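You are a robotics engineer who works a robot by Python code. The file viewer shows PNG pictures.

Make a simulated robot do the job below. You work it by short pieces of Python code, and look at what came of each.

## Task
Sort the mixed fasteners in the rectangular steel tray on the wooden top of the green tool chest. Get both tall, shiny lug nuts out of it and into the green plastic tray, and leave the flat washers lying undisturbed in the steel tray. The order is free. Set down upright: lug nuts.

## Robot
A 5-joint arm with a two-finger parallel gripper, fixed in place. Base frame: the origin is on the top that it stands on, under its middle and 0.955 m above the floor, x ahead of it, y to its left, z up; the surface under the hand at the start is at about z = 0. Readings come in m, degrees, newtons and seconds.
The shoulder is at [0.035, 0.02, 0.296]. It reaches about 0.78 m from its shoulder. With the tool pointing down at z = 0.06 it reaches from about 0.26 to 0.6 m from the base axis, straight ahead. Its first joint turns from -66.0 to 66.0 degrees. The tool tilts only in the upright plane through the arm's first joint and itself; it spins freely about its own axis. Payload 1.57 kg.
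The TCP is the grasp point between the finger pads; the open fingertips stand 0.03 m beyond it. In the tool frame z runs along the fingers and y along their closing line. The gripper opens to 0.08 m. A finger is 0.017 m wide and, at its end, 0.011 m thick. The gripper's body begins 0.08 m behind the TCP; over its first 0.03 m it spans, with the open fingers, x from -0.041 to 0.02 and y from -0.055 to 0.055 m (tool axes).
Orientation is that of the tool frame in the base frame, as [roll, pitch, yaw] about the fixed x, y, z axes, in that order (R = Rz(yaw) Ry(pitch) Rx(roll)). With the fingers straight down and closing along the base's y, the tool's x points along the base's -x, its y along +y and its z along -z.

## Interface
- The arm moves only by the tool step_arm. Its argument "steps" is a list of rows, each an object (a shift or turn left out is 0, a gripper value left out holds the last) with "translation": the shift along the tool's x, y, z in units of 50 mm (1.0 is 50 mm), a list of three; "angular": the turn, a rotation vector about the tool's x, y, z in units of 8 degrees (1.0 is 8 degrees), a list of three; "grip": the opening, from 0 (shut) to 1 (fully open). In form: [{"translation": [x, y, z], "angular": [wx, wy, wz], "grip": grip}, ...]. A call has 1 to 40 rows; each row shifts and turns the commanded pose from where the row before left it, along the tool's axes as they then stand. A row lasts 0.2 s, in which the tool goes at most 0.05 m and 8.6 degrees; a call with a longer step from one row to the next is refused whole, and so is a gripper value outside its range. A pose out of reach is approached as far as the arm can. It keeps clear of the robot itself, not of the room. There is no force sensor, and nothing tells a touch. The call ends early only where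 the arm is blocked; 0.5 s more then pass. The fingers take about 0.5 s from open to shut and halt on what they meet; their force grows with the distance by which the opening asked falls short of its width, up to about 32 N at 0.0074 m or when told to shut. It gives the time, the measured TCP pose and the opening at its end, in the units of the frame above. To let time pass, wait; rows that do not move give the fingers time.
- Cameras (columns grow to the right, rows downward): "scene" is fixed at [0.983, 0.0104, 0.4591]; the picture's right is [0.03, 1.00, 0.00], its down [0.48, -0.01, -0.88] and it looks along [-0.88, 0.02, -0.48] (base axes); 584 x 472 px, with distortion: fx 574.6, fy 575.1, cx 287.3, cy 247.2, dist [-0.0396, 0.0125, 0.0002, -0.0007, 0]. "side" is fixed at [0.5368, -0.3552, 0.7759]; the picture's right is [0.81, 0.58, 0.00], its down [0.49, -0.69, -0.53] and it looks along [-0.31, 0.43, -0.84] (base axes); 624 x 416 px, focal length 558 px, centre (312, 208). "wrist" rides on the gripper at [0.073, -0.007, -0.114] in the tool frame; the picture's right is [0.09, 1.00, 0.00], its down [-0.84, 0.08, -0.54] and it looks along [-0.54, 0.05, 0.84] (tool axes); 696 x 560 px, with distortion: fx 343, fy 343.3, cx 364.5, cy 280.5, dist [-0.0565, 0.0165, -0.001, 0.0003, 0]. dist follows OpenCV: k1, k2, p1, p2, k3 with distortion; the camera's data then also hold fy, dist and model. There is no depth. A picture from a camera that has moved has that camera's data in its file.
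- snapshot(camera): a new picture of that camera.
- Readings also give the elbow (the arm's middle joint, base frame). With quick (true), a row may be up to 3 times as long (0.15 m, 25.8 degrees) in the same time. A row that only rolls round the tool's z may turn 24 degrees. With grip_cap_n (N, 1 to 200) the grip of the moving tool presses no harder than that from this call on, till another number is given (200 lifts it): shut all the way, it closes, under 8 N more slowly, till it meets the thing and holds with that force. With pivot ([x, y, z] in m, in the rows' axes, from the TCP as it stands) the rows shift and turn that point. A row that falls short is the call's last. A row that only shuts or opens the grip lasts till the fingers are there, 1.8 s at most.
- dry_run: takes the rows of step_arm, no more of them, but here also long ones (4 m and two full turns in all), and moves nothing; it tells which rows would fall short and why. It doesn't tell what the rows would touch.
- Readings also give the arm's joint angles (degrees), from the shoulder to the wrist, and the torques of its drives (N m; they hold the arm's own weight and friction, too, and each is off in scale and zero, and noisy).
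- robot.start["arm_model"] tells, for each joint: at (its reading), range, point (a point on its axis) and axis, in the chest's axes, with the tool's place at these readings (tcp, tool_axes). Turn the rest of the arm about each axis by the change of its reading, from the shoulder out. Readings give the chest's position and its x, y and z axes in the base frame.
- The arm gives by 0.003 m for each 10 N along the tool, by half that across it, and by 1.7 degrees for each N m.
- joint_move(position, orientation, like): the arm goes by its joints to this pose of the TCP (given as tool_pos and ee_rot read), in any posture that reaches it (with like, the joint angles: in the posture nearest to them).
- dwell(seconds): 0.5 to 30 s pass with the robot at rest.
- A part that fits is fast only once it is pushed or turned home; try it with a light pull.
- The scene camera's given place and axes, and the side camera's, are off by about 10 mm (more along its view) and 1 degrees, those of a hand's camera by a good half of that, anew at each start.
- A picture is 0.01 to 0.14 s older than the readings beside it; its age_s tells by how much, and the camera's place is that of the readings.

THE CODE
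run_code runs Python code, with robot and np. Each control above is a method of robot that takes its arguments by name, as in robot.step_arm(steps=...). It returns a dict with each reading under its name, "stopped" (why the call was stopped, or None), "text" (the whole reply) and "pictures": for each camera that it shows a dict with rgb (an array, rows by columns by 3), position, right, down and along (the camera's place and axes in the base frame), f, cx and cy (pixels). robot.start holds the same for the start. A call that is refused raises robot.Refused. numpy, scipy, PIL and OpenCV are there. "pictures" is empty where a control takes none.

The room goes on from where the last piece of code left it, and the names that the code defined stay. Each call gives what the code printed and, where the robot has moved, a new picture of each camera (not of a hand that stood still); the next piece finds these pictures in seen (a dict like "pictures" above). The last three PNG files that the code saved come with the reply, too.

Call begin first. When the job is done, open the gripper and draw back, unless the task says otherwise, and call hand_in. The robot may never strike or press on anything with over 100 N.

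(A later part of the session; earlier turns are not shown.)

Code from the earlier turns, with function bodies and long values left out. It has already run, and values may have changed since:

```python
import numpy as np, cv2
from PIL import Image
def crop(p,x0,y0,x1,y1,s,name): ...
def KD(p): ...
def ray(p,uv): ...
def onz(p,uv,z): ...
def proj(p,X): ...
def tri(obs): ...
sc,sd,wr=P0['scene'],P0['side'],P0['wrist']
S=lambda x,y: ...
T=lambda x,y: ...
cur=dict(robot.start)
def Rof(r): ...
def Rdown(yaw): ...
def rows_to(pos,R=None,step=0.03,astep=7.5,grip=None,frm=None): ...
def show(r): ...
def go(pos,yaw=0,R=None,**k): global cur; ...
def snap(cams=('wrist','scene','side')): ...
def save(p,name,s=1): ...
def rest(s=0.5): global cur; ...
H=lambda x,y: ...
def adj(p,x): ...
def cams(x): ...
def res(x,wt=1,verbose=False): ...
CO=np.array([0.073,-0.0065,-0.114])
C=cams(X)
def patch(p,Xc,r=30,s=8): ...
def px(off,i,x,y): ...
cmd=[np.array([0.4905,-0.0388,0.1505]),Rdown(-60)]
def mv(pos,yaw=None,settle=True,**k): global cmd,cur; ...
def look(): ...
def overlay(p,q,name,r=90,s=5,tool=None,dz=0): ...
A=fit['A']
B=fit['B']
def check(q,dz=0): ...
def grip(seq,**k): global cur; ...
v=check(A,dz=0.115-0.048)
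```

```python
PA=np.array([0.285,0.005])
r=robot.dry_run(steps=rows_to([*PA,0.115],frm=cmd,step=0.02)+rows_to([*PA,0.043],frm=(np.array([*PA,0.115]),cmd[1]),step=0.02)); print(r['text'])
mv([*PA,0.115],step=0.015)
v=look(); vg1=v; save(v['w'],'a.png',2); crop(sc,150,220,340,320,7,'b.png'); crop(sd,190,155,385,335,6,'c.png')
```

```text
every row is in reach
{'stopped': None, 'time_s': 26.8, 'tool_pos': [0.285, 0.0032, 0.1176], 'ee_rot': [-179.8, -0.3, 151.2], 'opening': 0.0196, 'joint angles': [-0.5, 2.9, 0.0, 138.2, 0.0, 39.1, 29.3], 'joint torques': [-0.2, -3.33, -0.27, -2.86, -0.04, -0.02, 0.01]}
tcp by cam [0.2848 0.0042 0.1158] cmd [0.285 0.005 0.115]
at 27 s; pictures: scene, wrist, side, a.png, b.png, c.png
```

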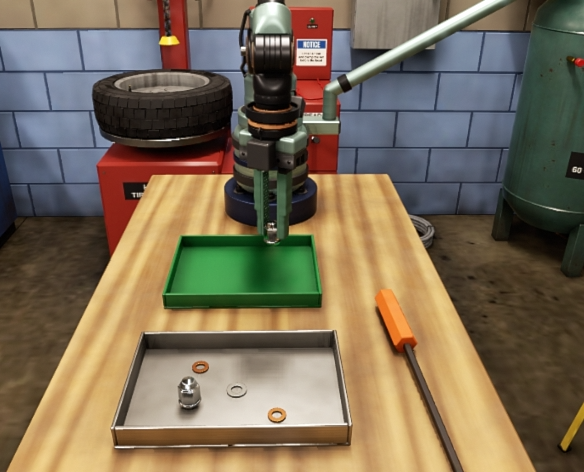

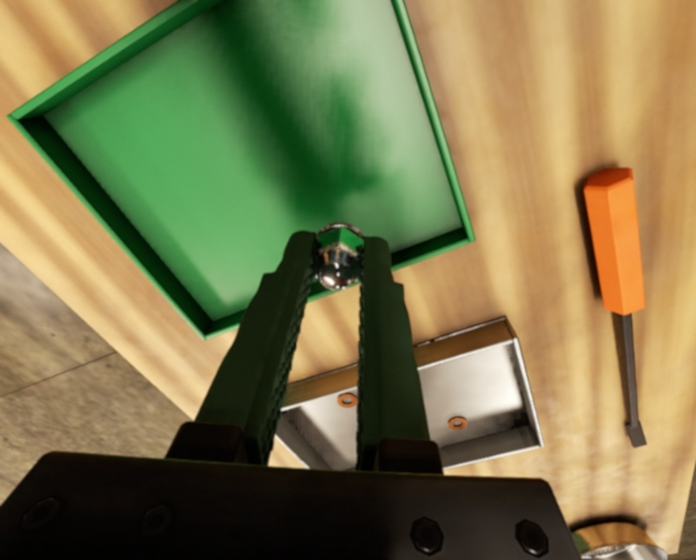

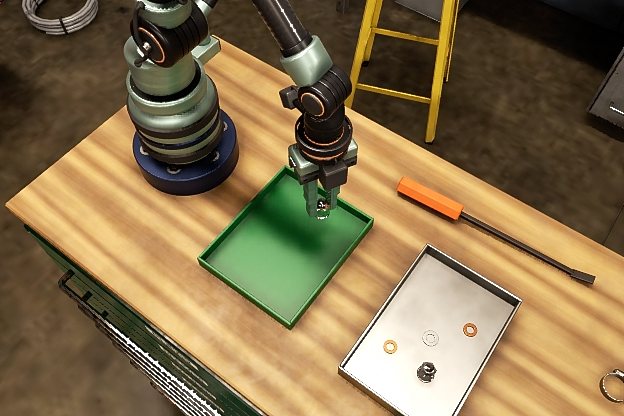

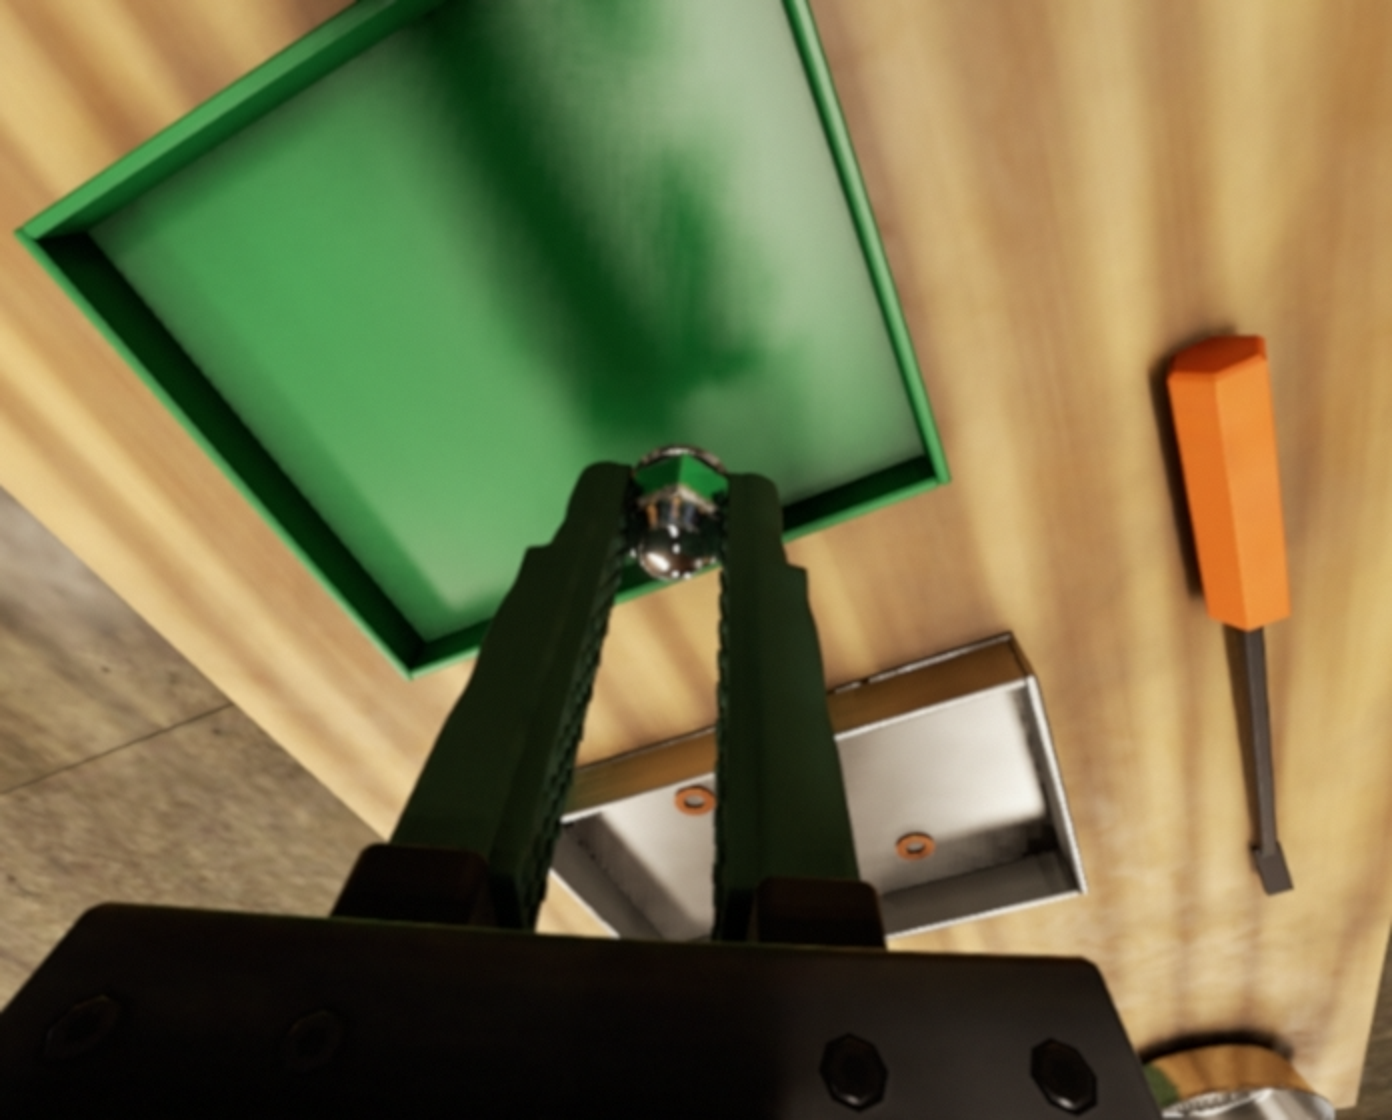

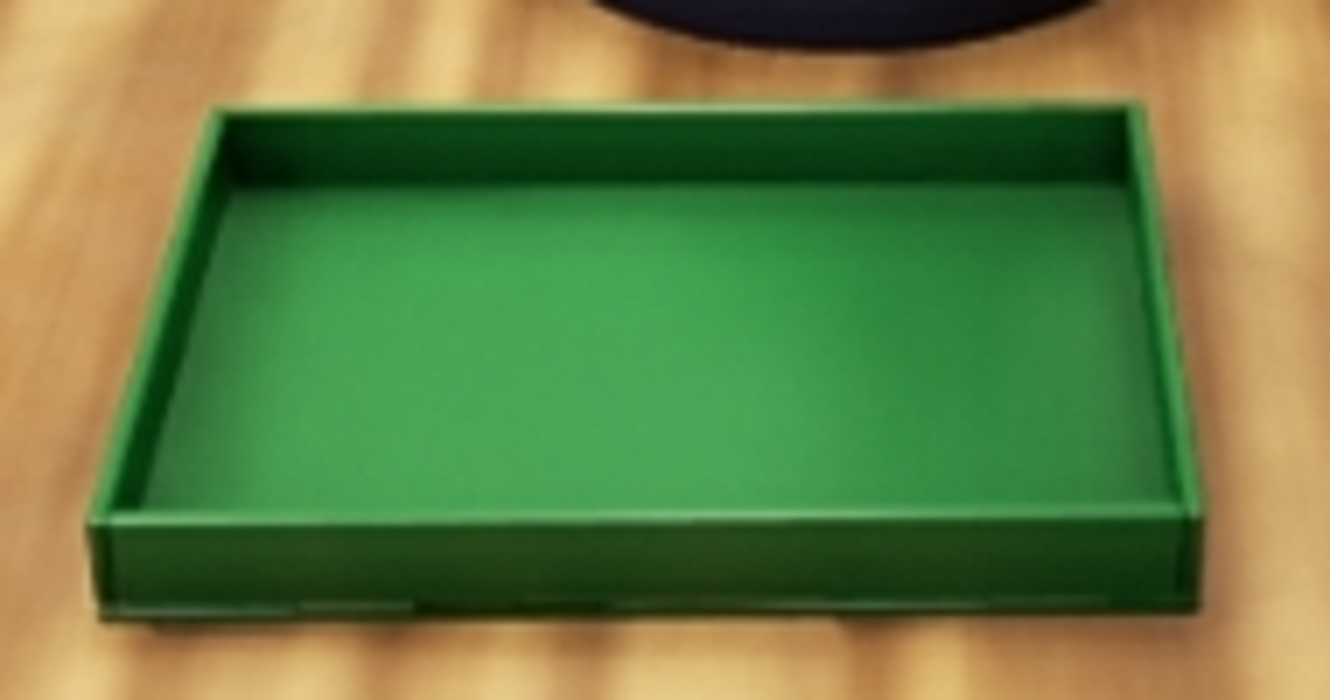

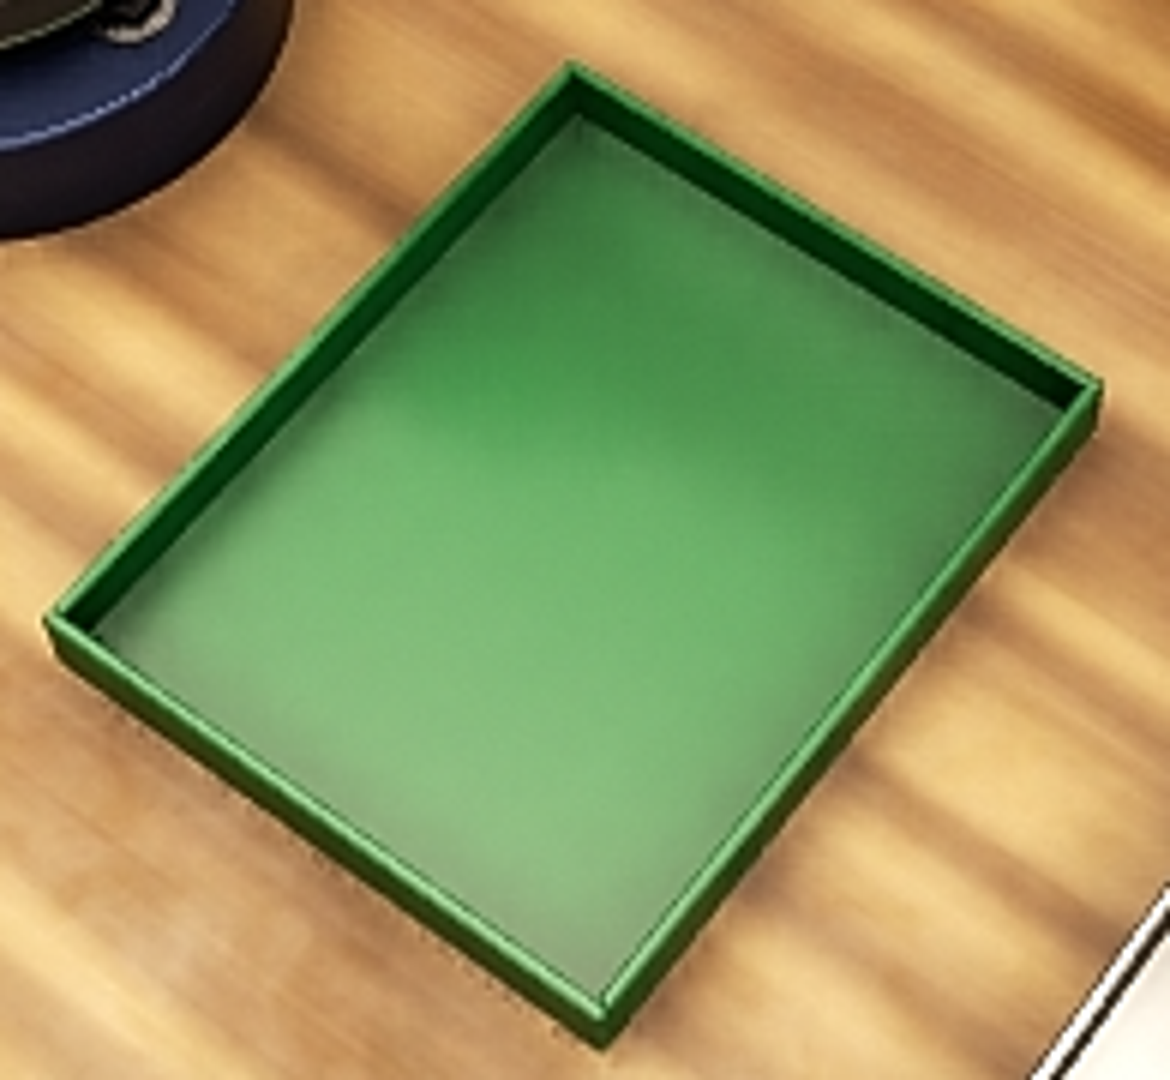

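```python
G=lambda x,y:(150+x/7-.5,220+y/7-.5); Gs=lambda x,y:(190+x/6-.5,155+y/6-.5)
print('green floor')
print(tri([(C['sc'],G(232,190)),(C['sd'],Gs(95,638)),(vg1['w'],H(90,232))]))
print(tri([(C['sc'],G(1124,183)),(C['sd'],Gs(580,113))]))
print(tri([(C[3],H(1178,435)),(vg1['w'],H(925,456)),(C['sd'],Gs(1068,408))]))
print(tri([(C[4],H(183,340)),(vg1['w'],H(427,641))]))
print('green rim',tri([(C['sc'],G(215,107)),(C['sd'],Gs(44,620)),(vg1['w'],H(15,232))]),tri([(C['sc'],G(1203,512)),(C['sd'],Gs(1103,383)),(vg1['w'],H(950,483)),(C[3],H(1174,472))]))
print('green foot',tri([(C['sc'],G(100,620)),(C['sd'],Gs(602,1052)),(C[4],H(222,362))]))
print('steel floor')
print(tri([(C['sc'],S(186,117)),(C[1],H(440,257)),(C[2],H(299,116))]))
print(tri([(C['sc'],S(928,112)),(C['sd'],T(480,113)),(C[1],H(982,307)),(C[2],H(1075,195))]))
print(tri([(C['sd'],T(922,382)),(C[3],H(622,663)),(C[4],H(1117,257))]))
print(tri([(C[3],H(275,175)),(C[4],H(733,668))]))
```

```text
green floor
(array([ 0.1679, -0.1422,  0.0059]), [0.0034, 0.0031, 0.0011])
(array([0.1661, 0.0662, 0.0047]), [0.0023, 0.0023])
(array([0.3331, 0.0652, 0.013 ]), [0.0029, 0.0026, 0.0006])
(array([ 0.3328, -0.1369,  0.0153]), [0.0017, 0.0017])
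green rim (array([ 0.1621, -0.148 ,  0.023 ]), [0.0007, 0.0004, 0.0006]) (array([0.3404, 0.0702, 0.0247]), [0.0012, 0.0006, 0.0012, 0.0005])
green foot (array([ 0.3402, -0.1481,  0.0013]), [0.0004, 0.0003, 0.0003])
steel floor
(array([ 0.4379, -0.1535,  0.0083]), [0.0004, 0.0022, 0.0024])
(array([0.437 , 0.0759, 0.0075]), [0.0016, 0.0022, 0.0024, 0.0013])
(array([0.5859, 0.076 , 0.0088]), [0.0003, 0.0004, 0.0002])
(array([ 0.5886, -0.1536,  0.0054]), [0.0005, 0.0005])
at 27 s; pictures: none, as the robot has not moved
```

```python
mv([*PA,0.06],step=0.008,settle=False)
mv([*PA,0.052],step=0.002)
def probe(P,zs,thr=0.8):
    global cur,cmd
    base=None
    for z in zs:
        cur=robot.step_arm(steps=rows_to([*P,z],cmd[1],frm=cmd,step=0.001)); cmd=[np.array([*P,z]),cmd[1]]
        tq=[]
        for i in range(4):
            cur=robot.dwell(seconds=0.5); tq.append(cur['joint torques'])
        tq=np.mean(tq,0); p=robot.snapshot(camera='wrist')['pictures']['wrist']
        print(z,'tcp',cur['tool_pos'],'cam',p['position']-Rof(cur).apply(CO),tq[[1,3,5]],cur['opening'])
        if base is None: base=tq
        if tq[1]-base[1]>thr: print('touch'); break
probe(PA,[0.051,0.050,0.049,0.048,0.047,0.046])
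q=A.copy(); q[:2]=PA; v=check(q)
```

```text
{'stopped': None, 'time_s': 28.6, 'tool_pos': [0.2834, 0.0028, 0.0614], 'ee_rot': [-179.8, -0.3, 151.2], 'opening': 0.0196, 'joint angles': [-0.7, 15.3, 0.0, 138.8, 0.0, 26.1, 29.5], 'joint torques': [-0.25, -3.89, -0.16, -2.13, -0.04, -0.07, 0.0]}
{'stopped': None, 'time_s': 30.2, 'tool_pos': [0.2835, 0.004, 0.0531], 'ee_rot': [-179.8, -0.3, 151.2], 'opening': 0.0196, 'joint angles': [-0.7, 17.4, 0.0, 138.7, 0.0, 24.2, 29.5], 'joint torques': [-0.25, -4.16, -0.02, -2.2, -0.07, 0.03, -0.02]}
0.051 tcp [0.2841, 0.0025, 0.0518] cam [0.284  0.0041 0.0516] [-4.0575 -2.08    0.01  ] 0.0196
0.05 tcp [0.2846, 0.0039, 0.0511] cam [0.284  0.0046 0.0495] [-3.9625 -2.185   0.0125] 0.0196
0.049 tcp [0.2834, 0.0027, 0.049] cam [0.2847 0.0035 0.0489] [-3.9875 -2.1125  0.01  ] 0.0196
0.048 tcp [0.282, 0.0047, 0.0486] cam [0.2843 0.0044 0.05  ] [-4.0225 -2.14    0.02  ] 0.0196
0.047 tcp [0.2826, 0.0032, 0.0488] cam [0.2852 0.0038 0.049 ] [-3.8825 -2.0475  0.0125] 0.0196
0.046 tcp [0.2848, 0.0041, 0.0494] cam [0.2839 0.0048 0.0468] [-3.8425 -1.935   0.0525] 0.0196
tcp by cam [0.2839 0.0048 0.0468] cmd [0.285 0.005 0.046]
at 46 s; pictures: scene, wrist, side, a.png
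```

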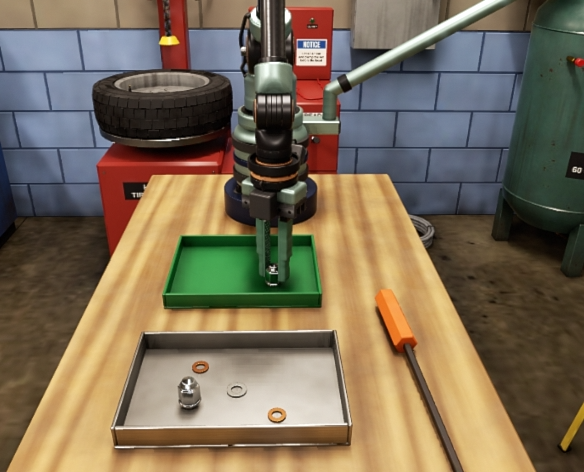

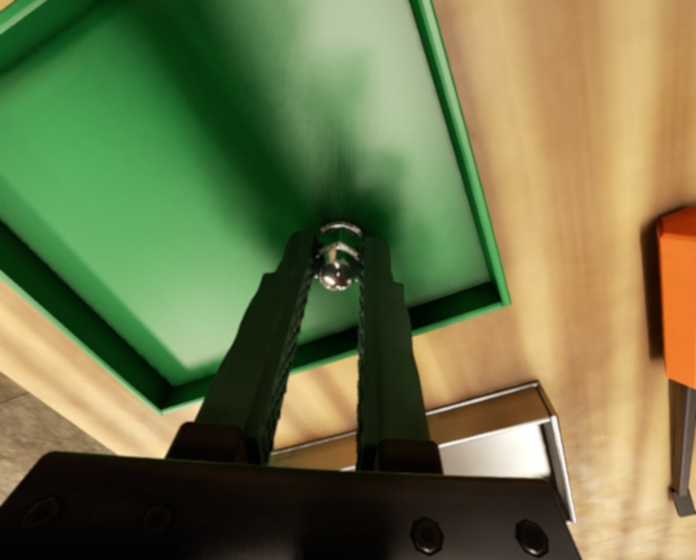

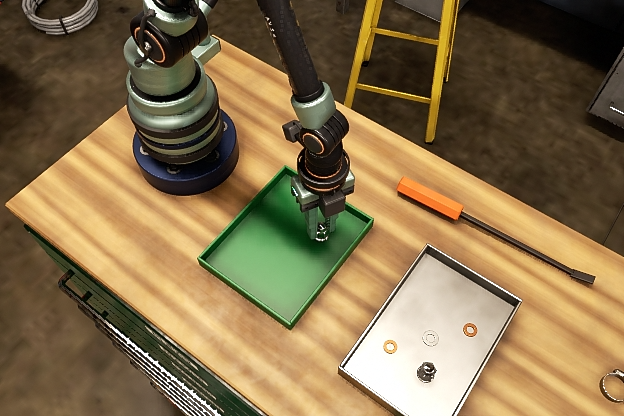

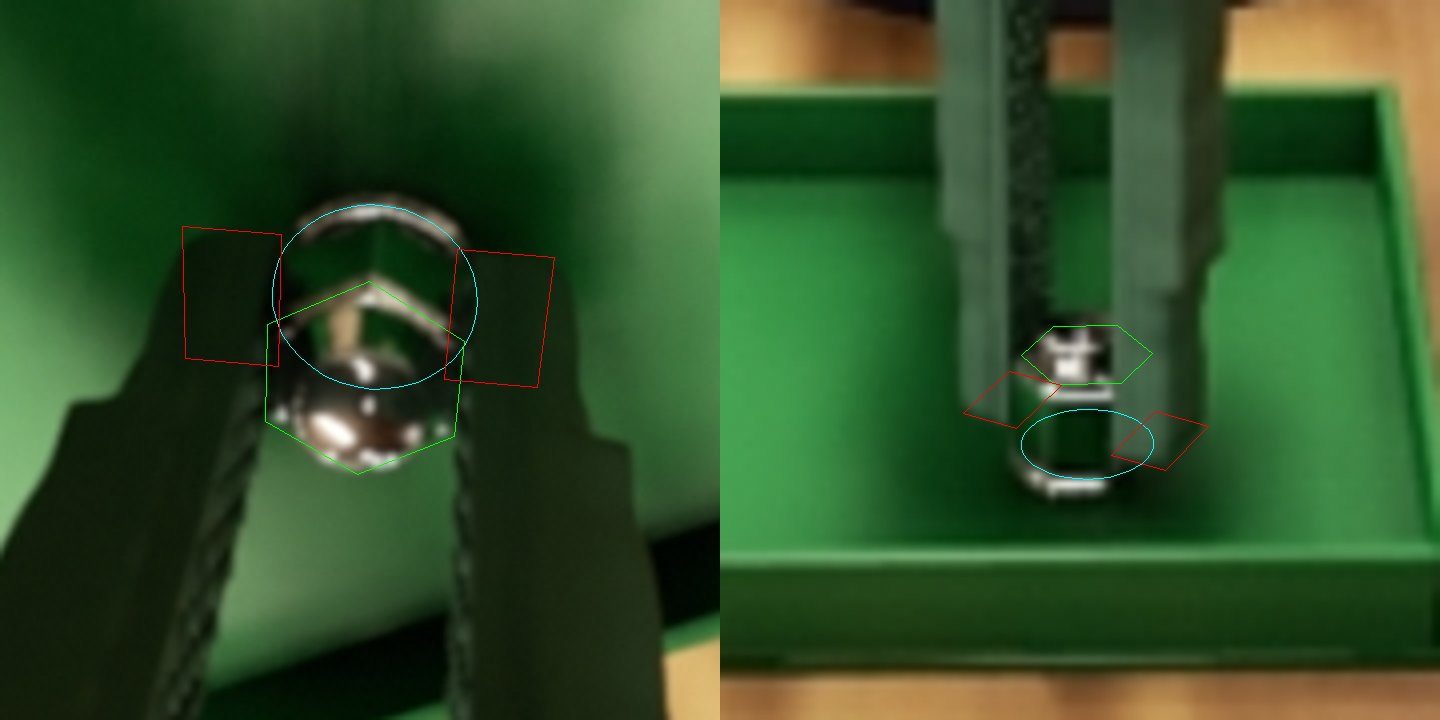

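```python
probe(PA,[0.046,0.045,0.044],thr=0.35); v=check(q)
```

```text
0.046 tcp [0.2847, 0.0041, 0.0494] cam [0.2839 0.0048 0.0468] [-3.8325 -1.925   0.05  ] 0.0196
0.045 tcp [0.2848, 0.0041, 0.0494] cam [0.284  0.0048 0.0467] [-3.3225 -1.855  -0.0875] 0.0196
touch
tcp by cam [0.284  0.0048 0.0467] cmd [0.285 0.005 0.045]
at 51 s; pictures: scene, wrist, side, a.png
```

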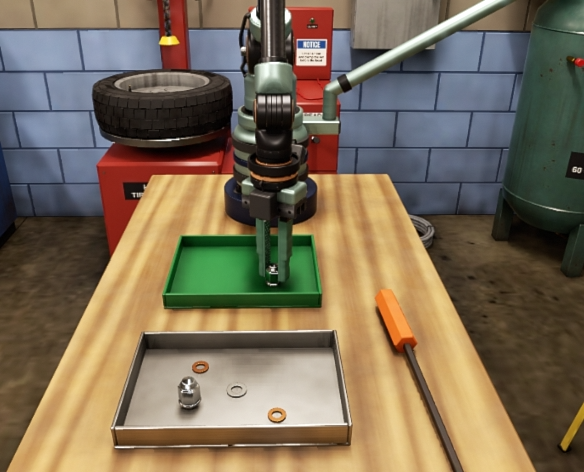

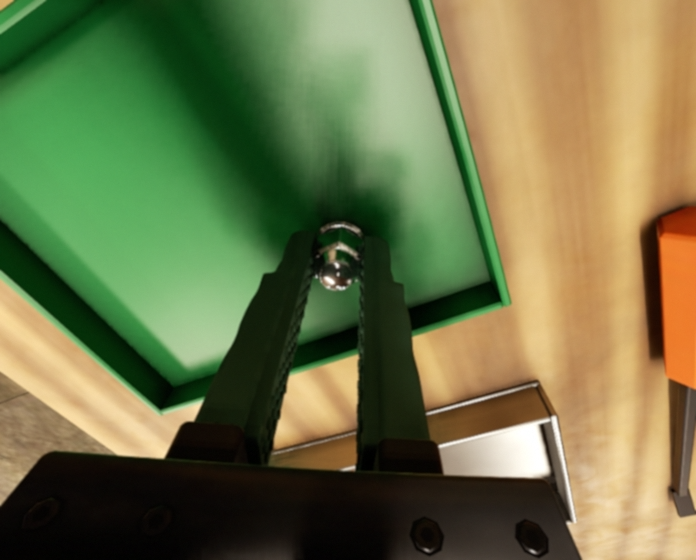

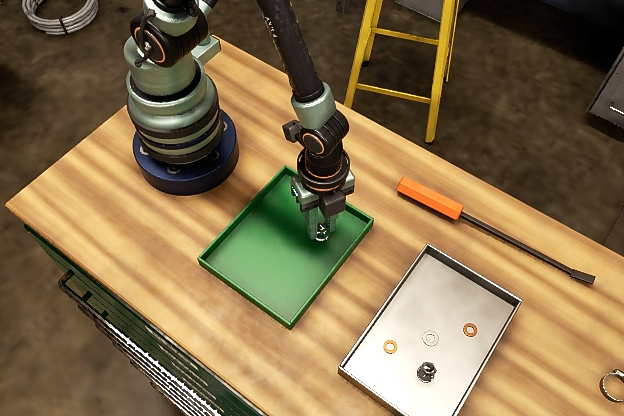

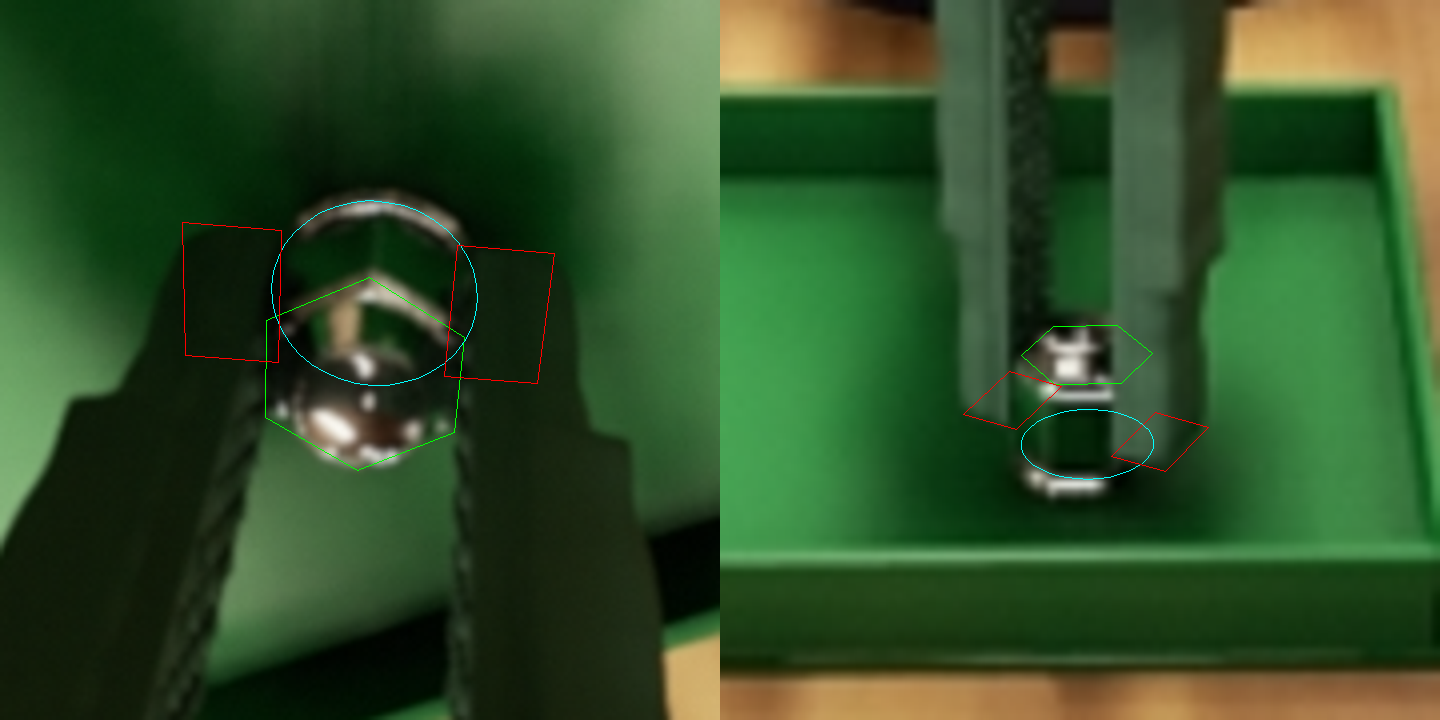

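```python
mv([*PA,0.046],step=0.001)
grip([0.29,0.33,0.38,0.44,0.52,0.6]); rest()
mv([*PA,0.08],step=0.006,settle=False); mv([*PA,0.115],step=0.012)
v=check(q)
```

```text
{'stopped': None, 'time_s': 52.1, 'tool_pos': [0.2848, 0.0041, 0.0494], 'ee_rot': [-179.8, -0.3, 151.2], 'opening': 0.0196, 'joint angles': [-0.9, 18.9, 0.0, 138.3, 0.0, 23.0, 29.6], 'joint torques': [-0.41, -3.89, -0.12, -1.91, -0.06, 0.0, -0.03]}
{'stopped': None, 'time_s': 53.7, 'tool_pos': [0.2848, 0.0042, 0.0494], 'ee_rot': [-179.8, -0.3, 151.2], 'opening': 0.0478, 'joint angles': [-0.9, 18.9, 0.0, 138.3, 0.0, 23.0, 29.6], 'joint torques': [-0.06, -3.84, -0.22, -1.93, -0.05, 0.0, -0.01]}
{'stopped': None, 'time_s': 54.2, 'tool_pos': [0.2848, 0.0042, 0.0494], 'ee_rot': [-179.8, -0.3, 151.2], 'opening': 0.0478, 'joint angles': [-0.9, 18.9, 0.0, 138.3, 0.0, 23.0, 29.6], 'joint torques': [-0.13, -3.94, -0.2, -2.06, -0.07, -0.01, -0.01]}
{'stopped': None, 'time_s': 55.9, 'tool_pos': [0.2824, 0.0021, 0.0812], 'ee_rot': [-179.8, -0.3, 151.2], 'opening': 0.0478, 'joint angles': [-0.6, 10.4, 0.0, 139.3, 0.0, 30.6, 29.4], 'joint torques': [-0.31, -3.79, -0.13, -2.21, -0.07, 0.08, -0.02]}
{'stopped': None, 'time_s': 57.3, 'tool_pos': [0.2846, 0.0033, 0.1156], 'ee_rot': [-179.8, -0.3, 151.2], 'opening': 0.0478, 'joint angles': [-0.7, 3.0, 0.0, 138.2, 0.0, 39.0, 29.5], 'joint torques': [-0.13, -2.94, -0.15, -3.06, -0.02, -0.02, -0.01]}
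tcp by cam [0.2844 0.003  0.1162] cmd [0.285 0.005 0.115]
at 57 s; pictures: scene, wrist, side, a.png
```

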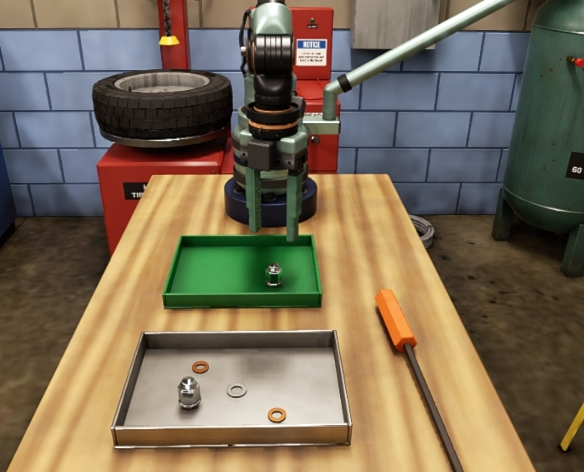

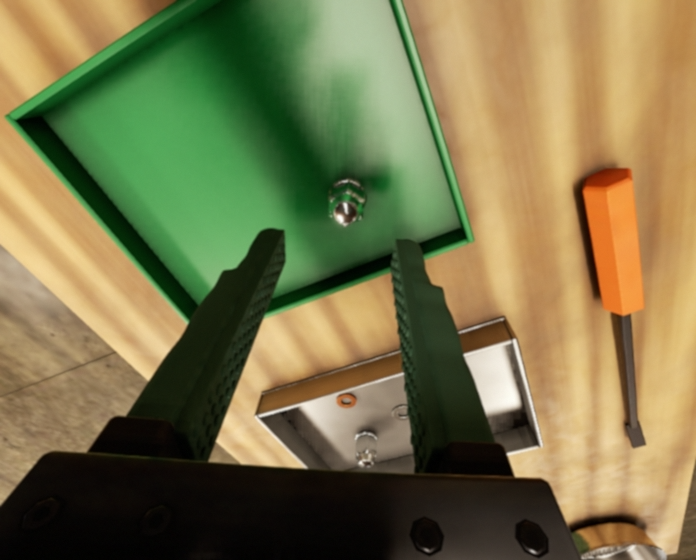

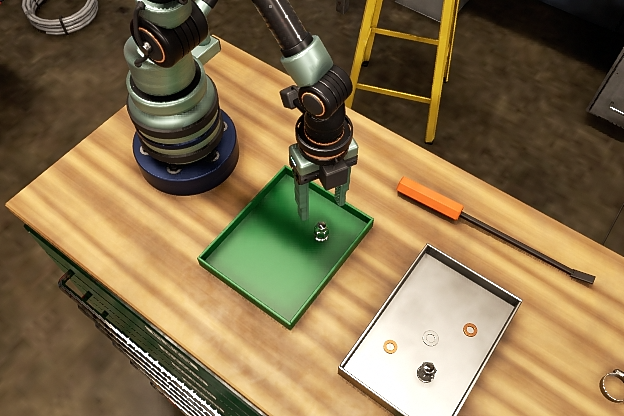

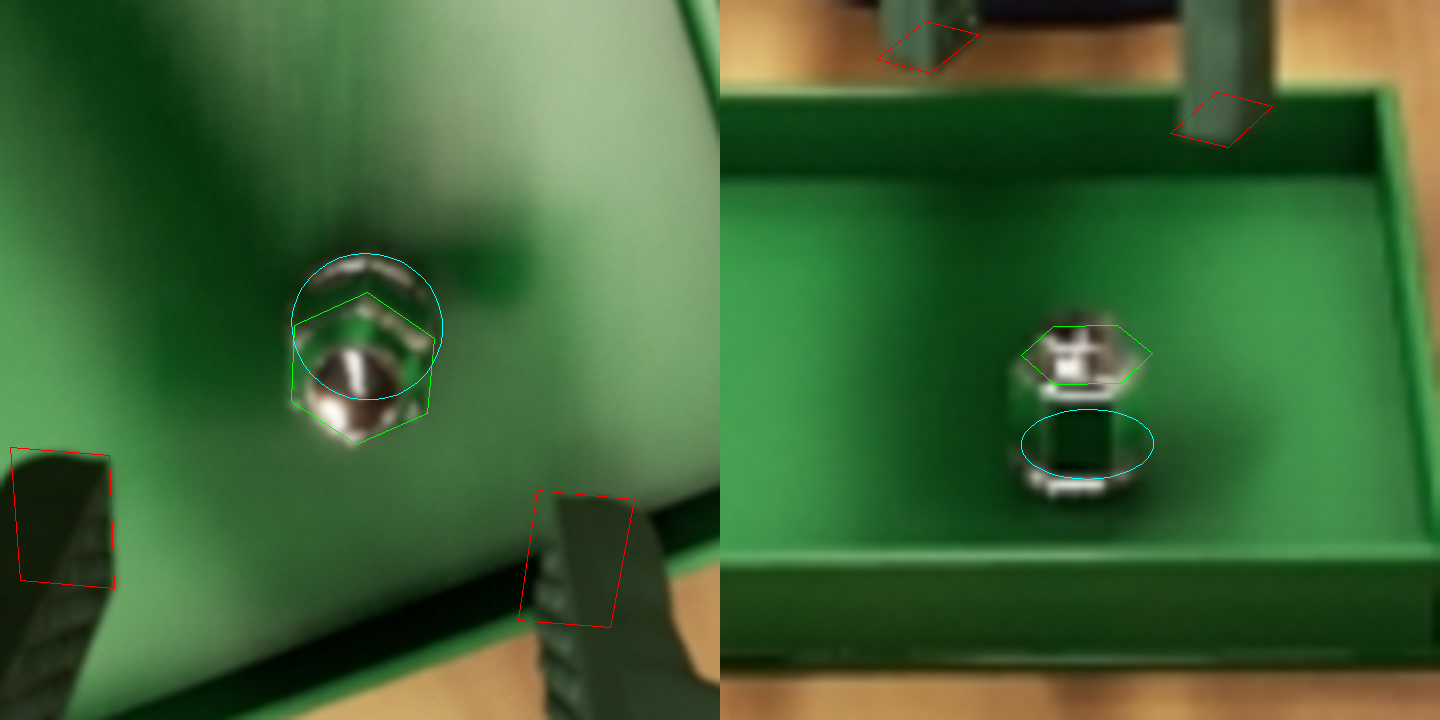

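```python
mv([B[0],B[1],0.115],-28.5,step=0.02)
mv([B[0]+.0003,B[1],0.085],step=0.006)
v=check(B)
```

```text
{'stopped': None, 'time_s': 61.0, 'tool_pos': [0.5304, -0.0874, 0.1147], 'ee_rot': [-179.9, -0.5, 151.7], 'opening': 0.0478, 'joint angles': [9.4, 51.1, 0.0, 64.5, 0.0, 64.9, 18.9], 'joint torques': [-0.17, -8.42, -0.24, -3.54, -0.05, -0.03, 0.0]}
{'stopped': None, 'time_s': 63.1, 'tool_pos': [0.5304, -0.0891, 0.0862], 'ee_rot': [-179.9, -0.5, 151.7], 'opening': 0.0478, 'joint angles': [9.5, 54.4, 0.0, 64.6, 0.0, 61.5, 18.8], 'joint torques': [-0.08, -8.26, -0.31, -3.83, -0.06, 0.04, -0.02]}
tcp by cam [ 0.5318 -0.0884  0.087 ] cmd [ 0.5312 -0.0886  0.085 ]
at 63 s; pictures: scene, wrist, side, a.png
```

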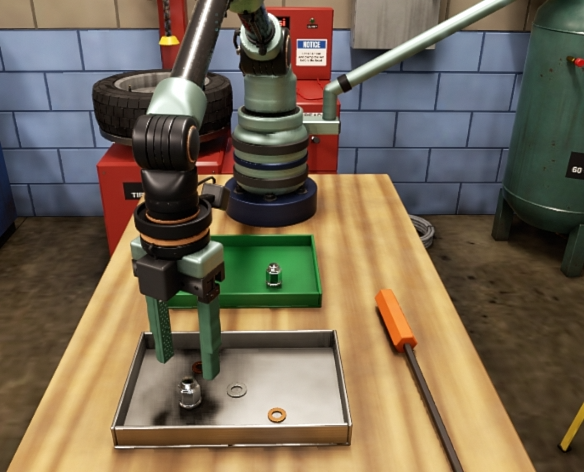

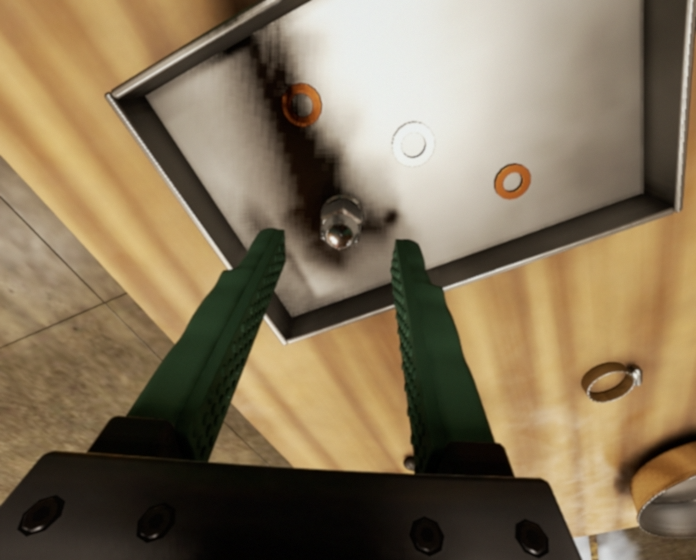

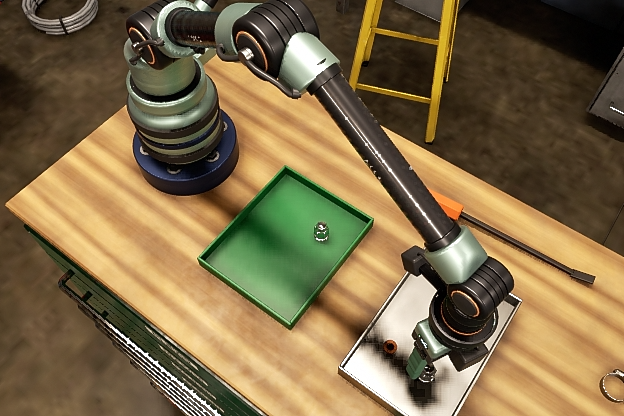

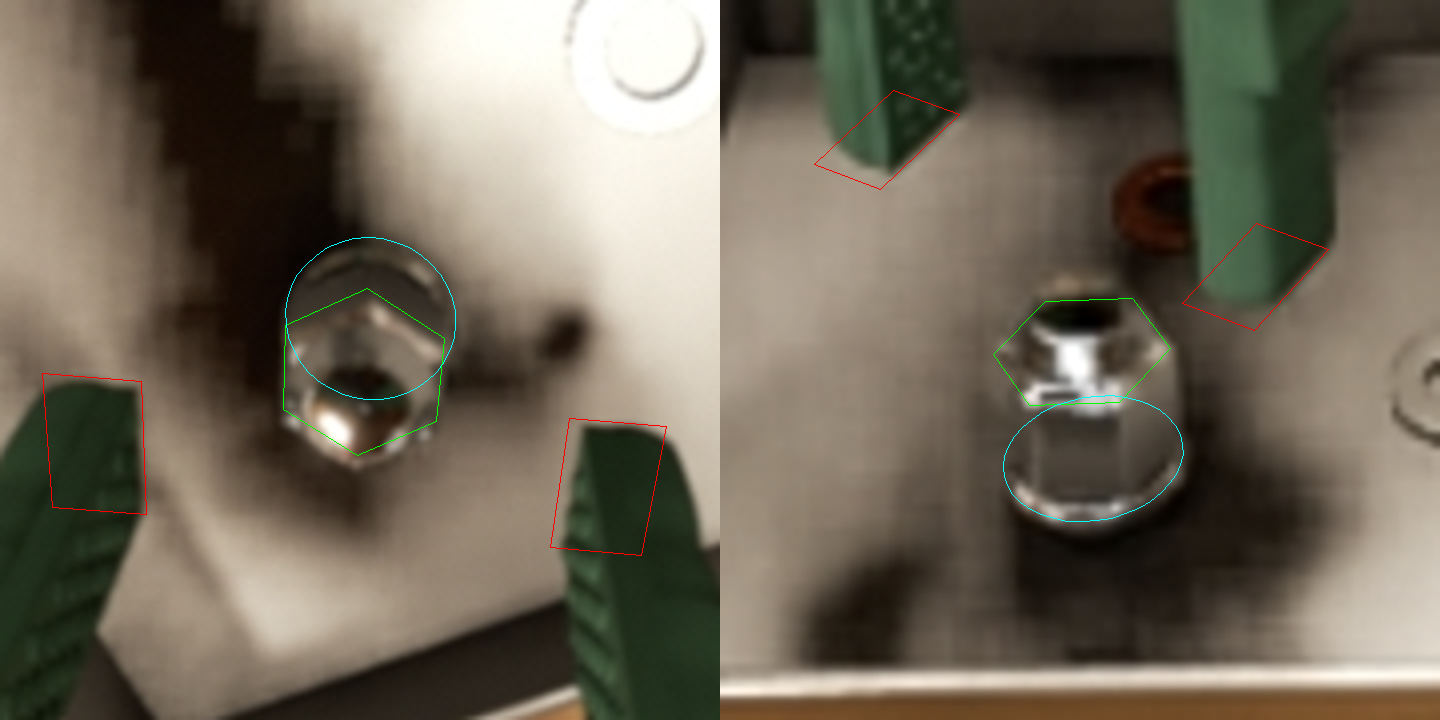

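```python
mv([B[0]+.0002,B[1]-.0002,0.0475],step=0.005)
v=check(B)
```

```text
{'stopped': None, 'time_s': 65.4, 'tool_pos': [0.5285, -0.0877, 0.0476], 'ee_rot': [-179.9, -0.5, 151.7], 'opening': 0.0478, 'joint angles': [9.5, 58.6, 0.0, 64.7, 0.0, 57.1, 18.8], 'joint torques': [-0.16, -8.6, -0.43, -3.49, -0.03, 0.01, -0.03]}
tcp by cam [ 0.5295 -0.0883  0.0491] cmd [ 0.5311 -0.0888  0.0475]
at 65 s; pictures: scene, wrist, side, a.png
```

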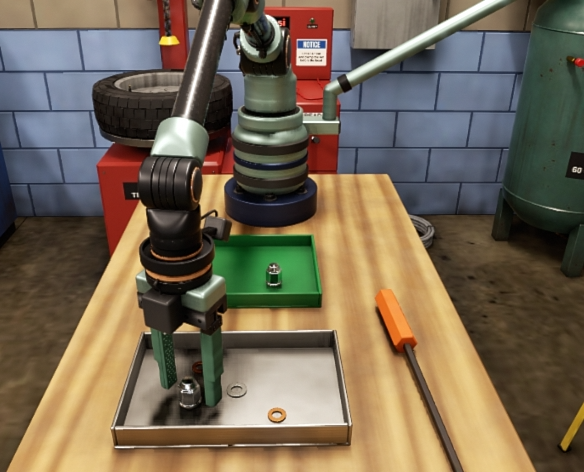

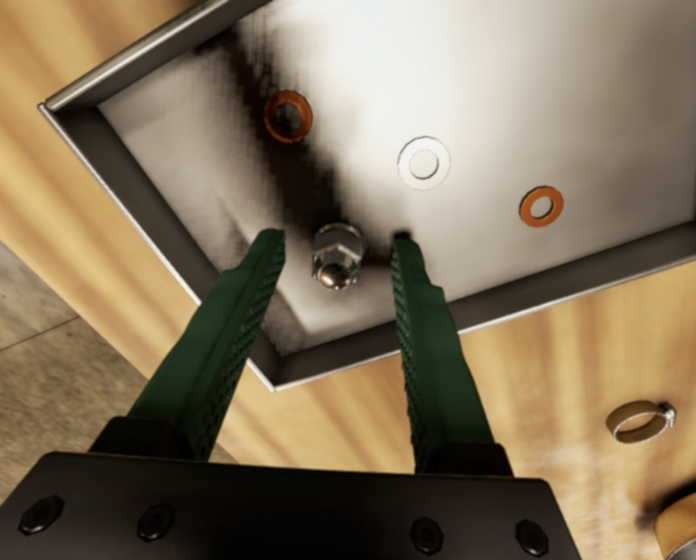

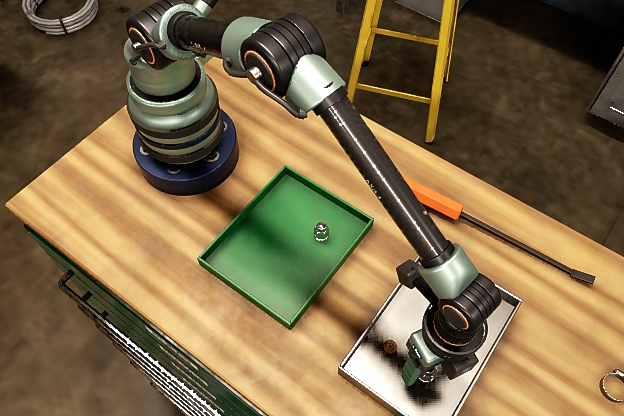

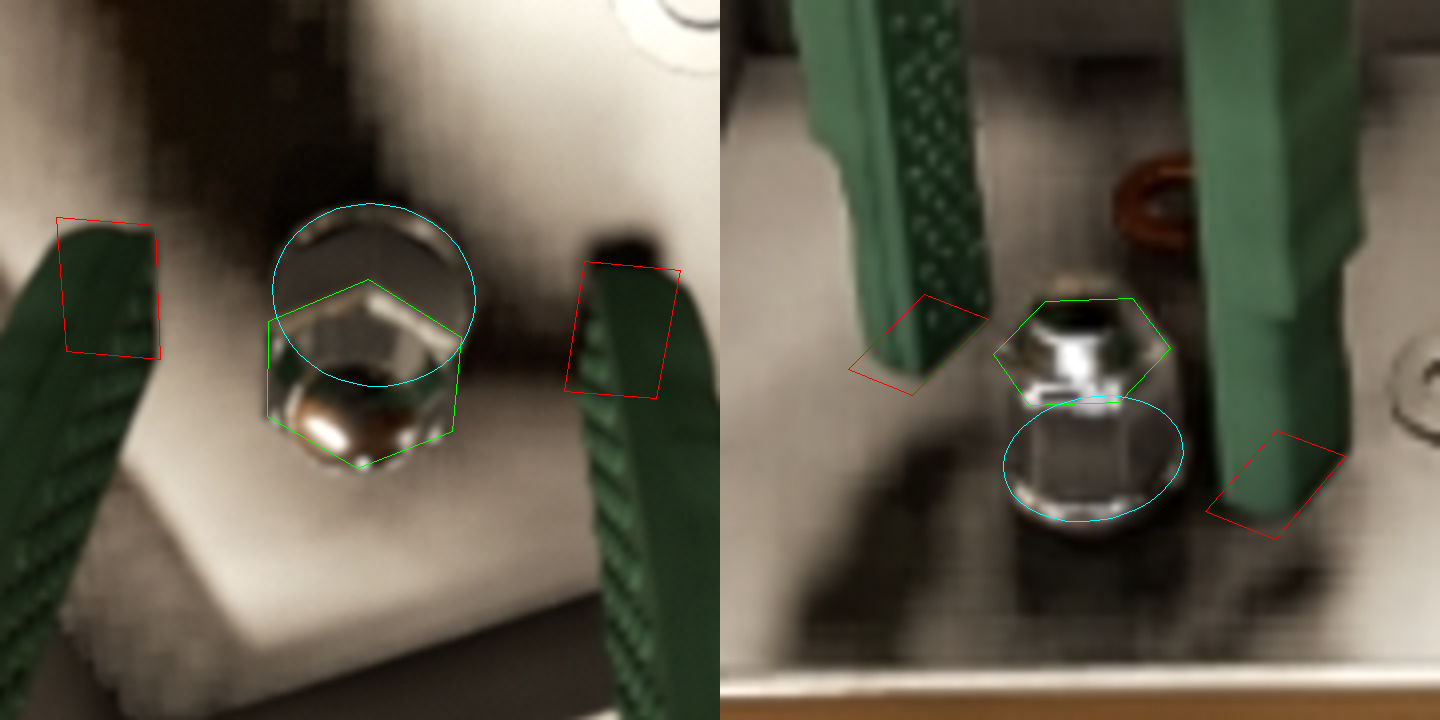

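```python
mv(cmd[0]+[0,-0.001,0],step=0.001)
grip([0.45,0.36],grip_cap_n=18); grip([0.0,0.0]); rest()
v=check(B); gB=v
```

```text
{'stopped': None, 'time_s': 66.4, 'tool_pos': [0.5293, -0.0884, 0.0482], 'ee_rot': [-179.9, -0.5, 151.7], 'opening': 0.0478, 'joint angles': [9.5, 58.8, 0.0, 64.6, 0.0, 57.0, 18.8], 'joint torques': [-0.34, -8.41, -0.13, -3.61, -0.06, 0.0, -0.01]}
{'stopped': None, 'time_s': 67.4, 'tool_pos': [0.5293, -0.0884, 0.0482], 'ee_rot': [-179.9, -0.5, 151.7], 'opening': 0.0287, 'joint angles': [9.5, 58.7, 0.0, 64.6, 0.0, 57.0, 18.8], 'joint torques': [-0.12, -8.2, -0.14, -3.53, -0.06, 0.02, -0.02]}
{'stopped': None, 'time_s': 68.4, 'tool_pos': [0.5293, -0.0884, 0.0483], 'ee_rot': [-179.9, -0.5, 151.7], 'opening': 0.0199, 'joint angles': [9.5, 58.7, 0.0, 64.7, 0.0, 57.0, 18.8], 'joint torques': [-0.13, -8.26, -0.07, -3.56, -0.06, -0.01, 0.04]}
{'stopped': None, 'time_s': 68.9, 'tool_pos': [0.5293, -0.0884, 0.0483], 'ee_rot': [-179.9, -0.5, 151.7], 'opening': 0.0199, 'joint angles': [9.5, 58.7, 0.0, 64.7, 0.0, 57.0, 18.8], 'joint torques': [-0.33, -8.4, -0.2, -3.66, -0.07, 0.0, -0.02]}
tcp by cam [ 0.5284 -0.0885  0.0472] cmd [ 0.5311 -0.0898  0.0475]
at 69 s; pictures: scene, wrist, side, a.png
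```

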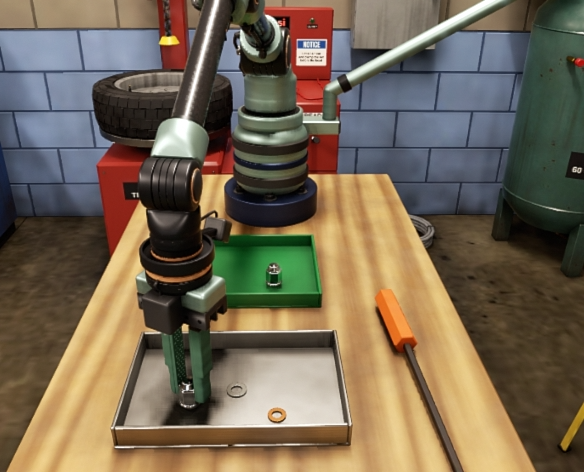

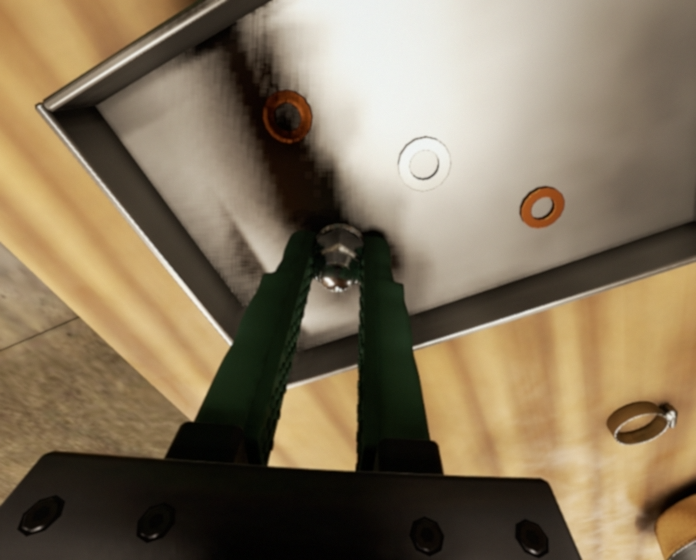

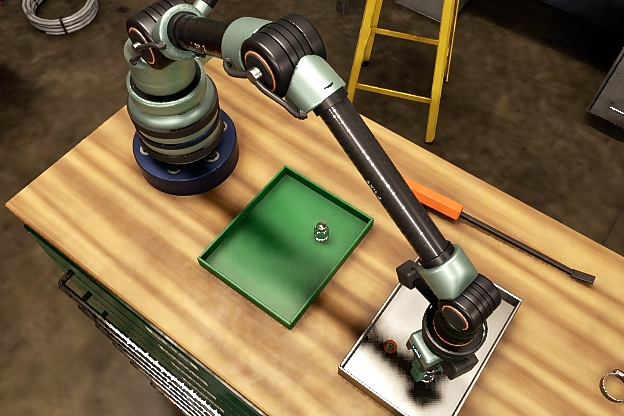

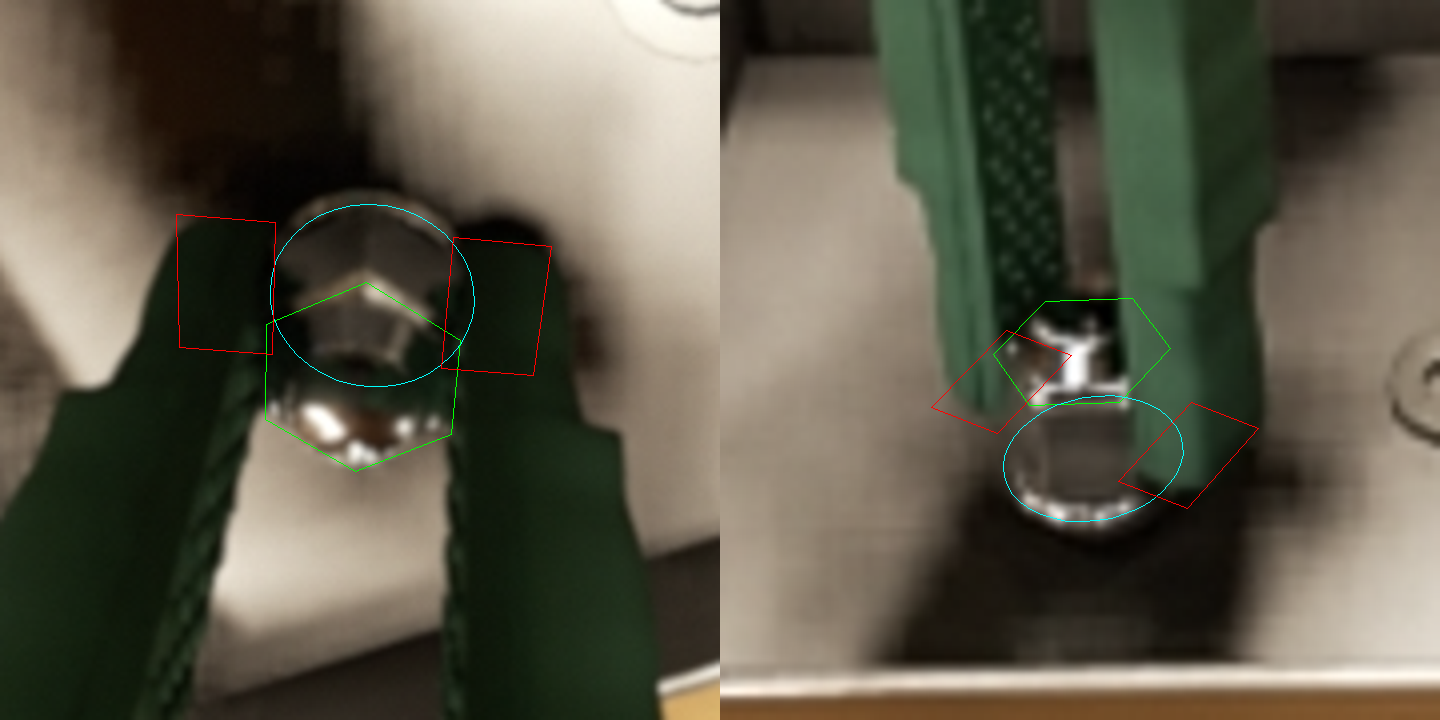

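```python
mv([cmd[0][0],cmd[0][1],0.06],step=0.004,settle=False)
mv([cmd[0][0],cmd[0][1],0.115],step=0.01)
PB=np.array([0.282,-0.078])
if cur['opening']>0.017:
    print(robot.dry_run(steps=rows_to([*PB,0.115],frm=cmd,step=0.02)+rows_to([*PB,0.043],frm=(np.array([*PB,0.115]),cmd[1]),step=0.02))['text'])
    mv([*PB,0.115],step=0.015)
q=B.copy(); q[:2]=PB; v=check(q,dz=0.067)
```

```text
{'stopped': None, 'time_s': 70.1, 'tool_pos': [0.5298, -0.0899, 0.0605], 'ee_rot': [-179.9, -0.5, 151.7], 'opening': 0.0199, 'joint angles': [9.6, 57.5, 0.0, 64.5, 0.0, 58.5, 18.7], 'joint torques': [-0.61, -8.79, -0.31, -3.45, -0.03, 0.04, 0.05]}
{'stopped': None, 'time_s': 72.1, 'tool_pos': [0.5302, -0.0903, 0.1153], 'ee_rot': [-179.9, -0.5, 151.7], 'opening': 0.0199, 'joint angles': [9.6, 51.3, 0.0, 64.2, 0.0, 65.0, 18.7], 'joint torques': [-0.3, -8.3, -0.22, -4.0, -0.04, -0.03, 0.01]}
every row is in reach
{'stopped': None, 'time_s': 76.3, 'tool_pos': [0.2796, -0.0767, 0.1167], 'ee_rot': [-179.9, -0.5, 151.8], 'opening': 0.0197, 'joint angles': [15.5, 4.0, 0.0, 136.7, 0.0, 39.7, 12.8], 'joint torques': [-0.34, -3.42, -0.11, -3.02, -0.05, 0.01, -0.01]}
tcp by cam [ 0.2807 -0.0766  0.1163] cmd [ 0.282 -0.078  0.115]
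at 76 s; pictures: scene, wrist, side, a.png
```

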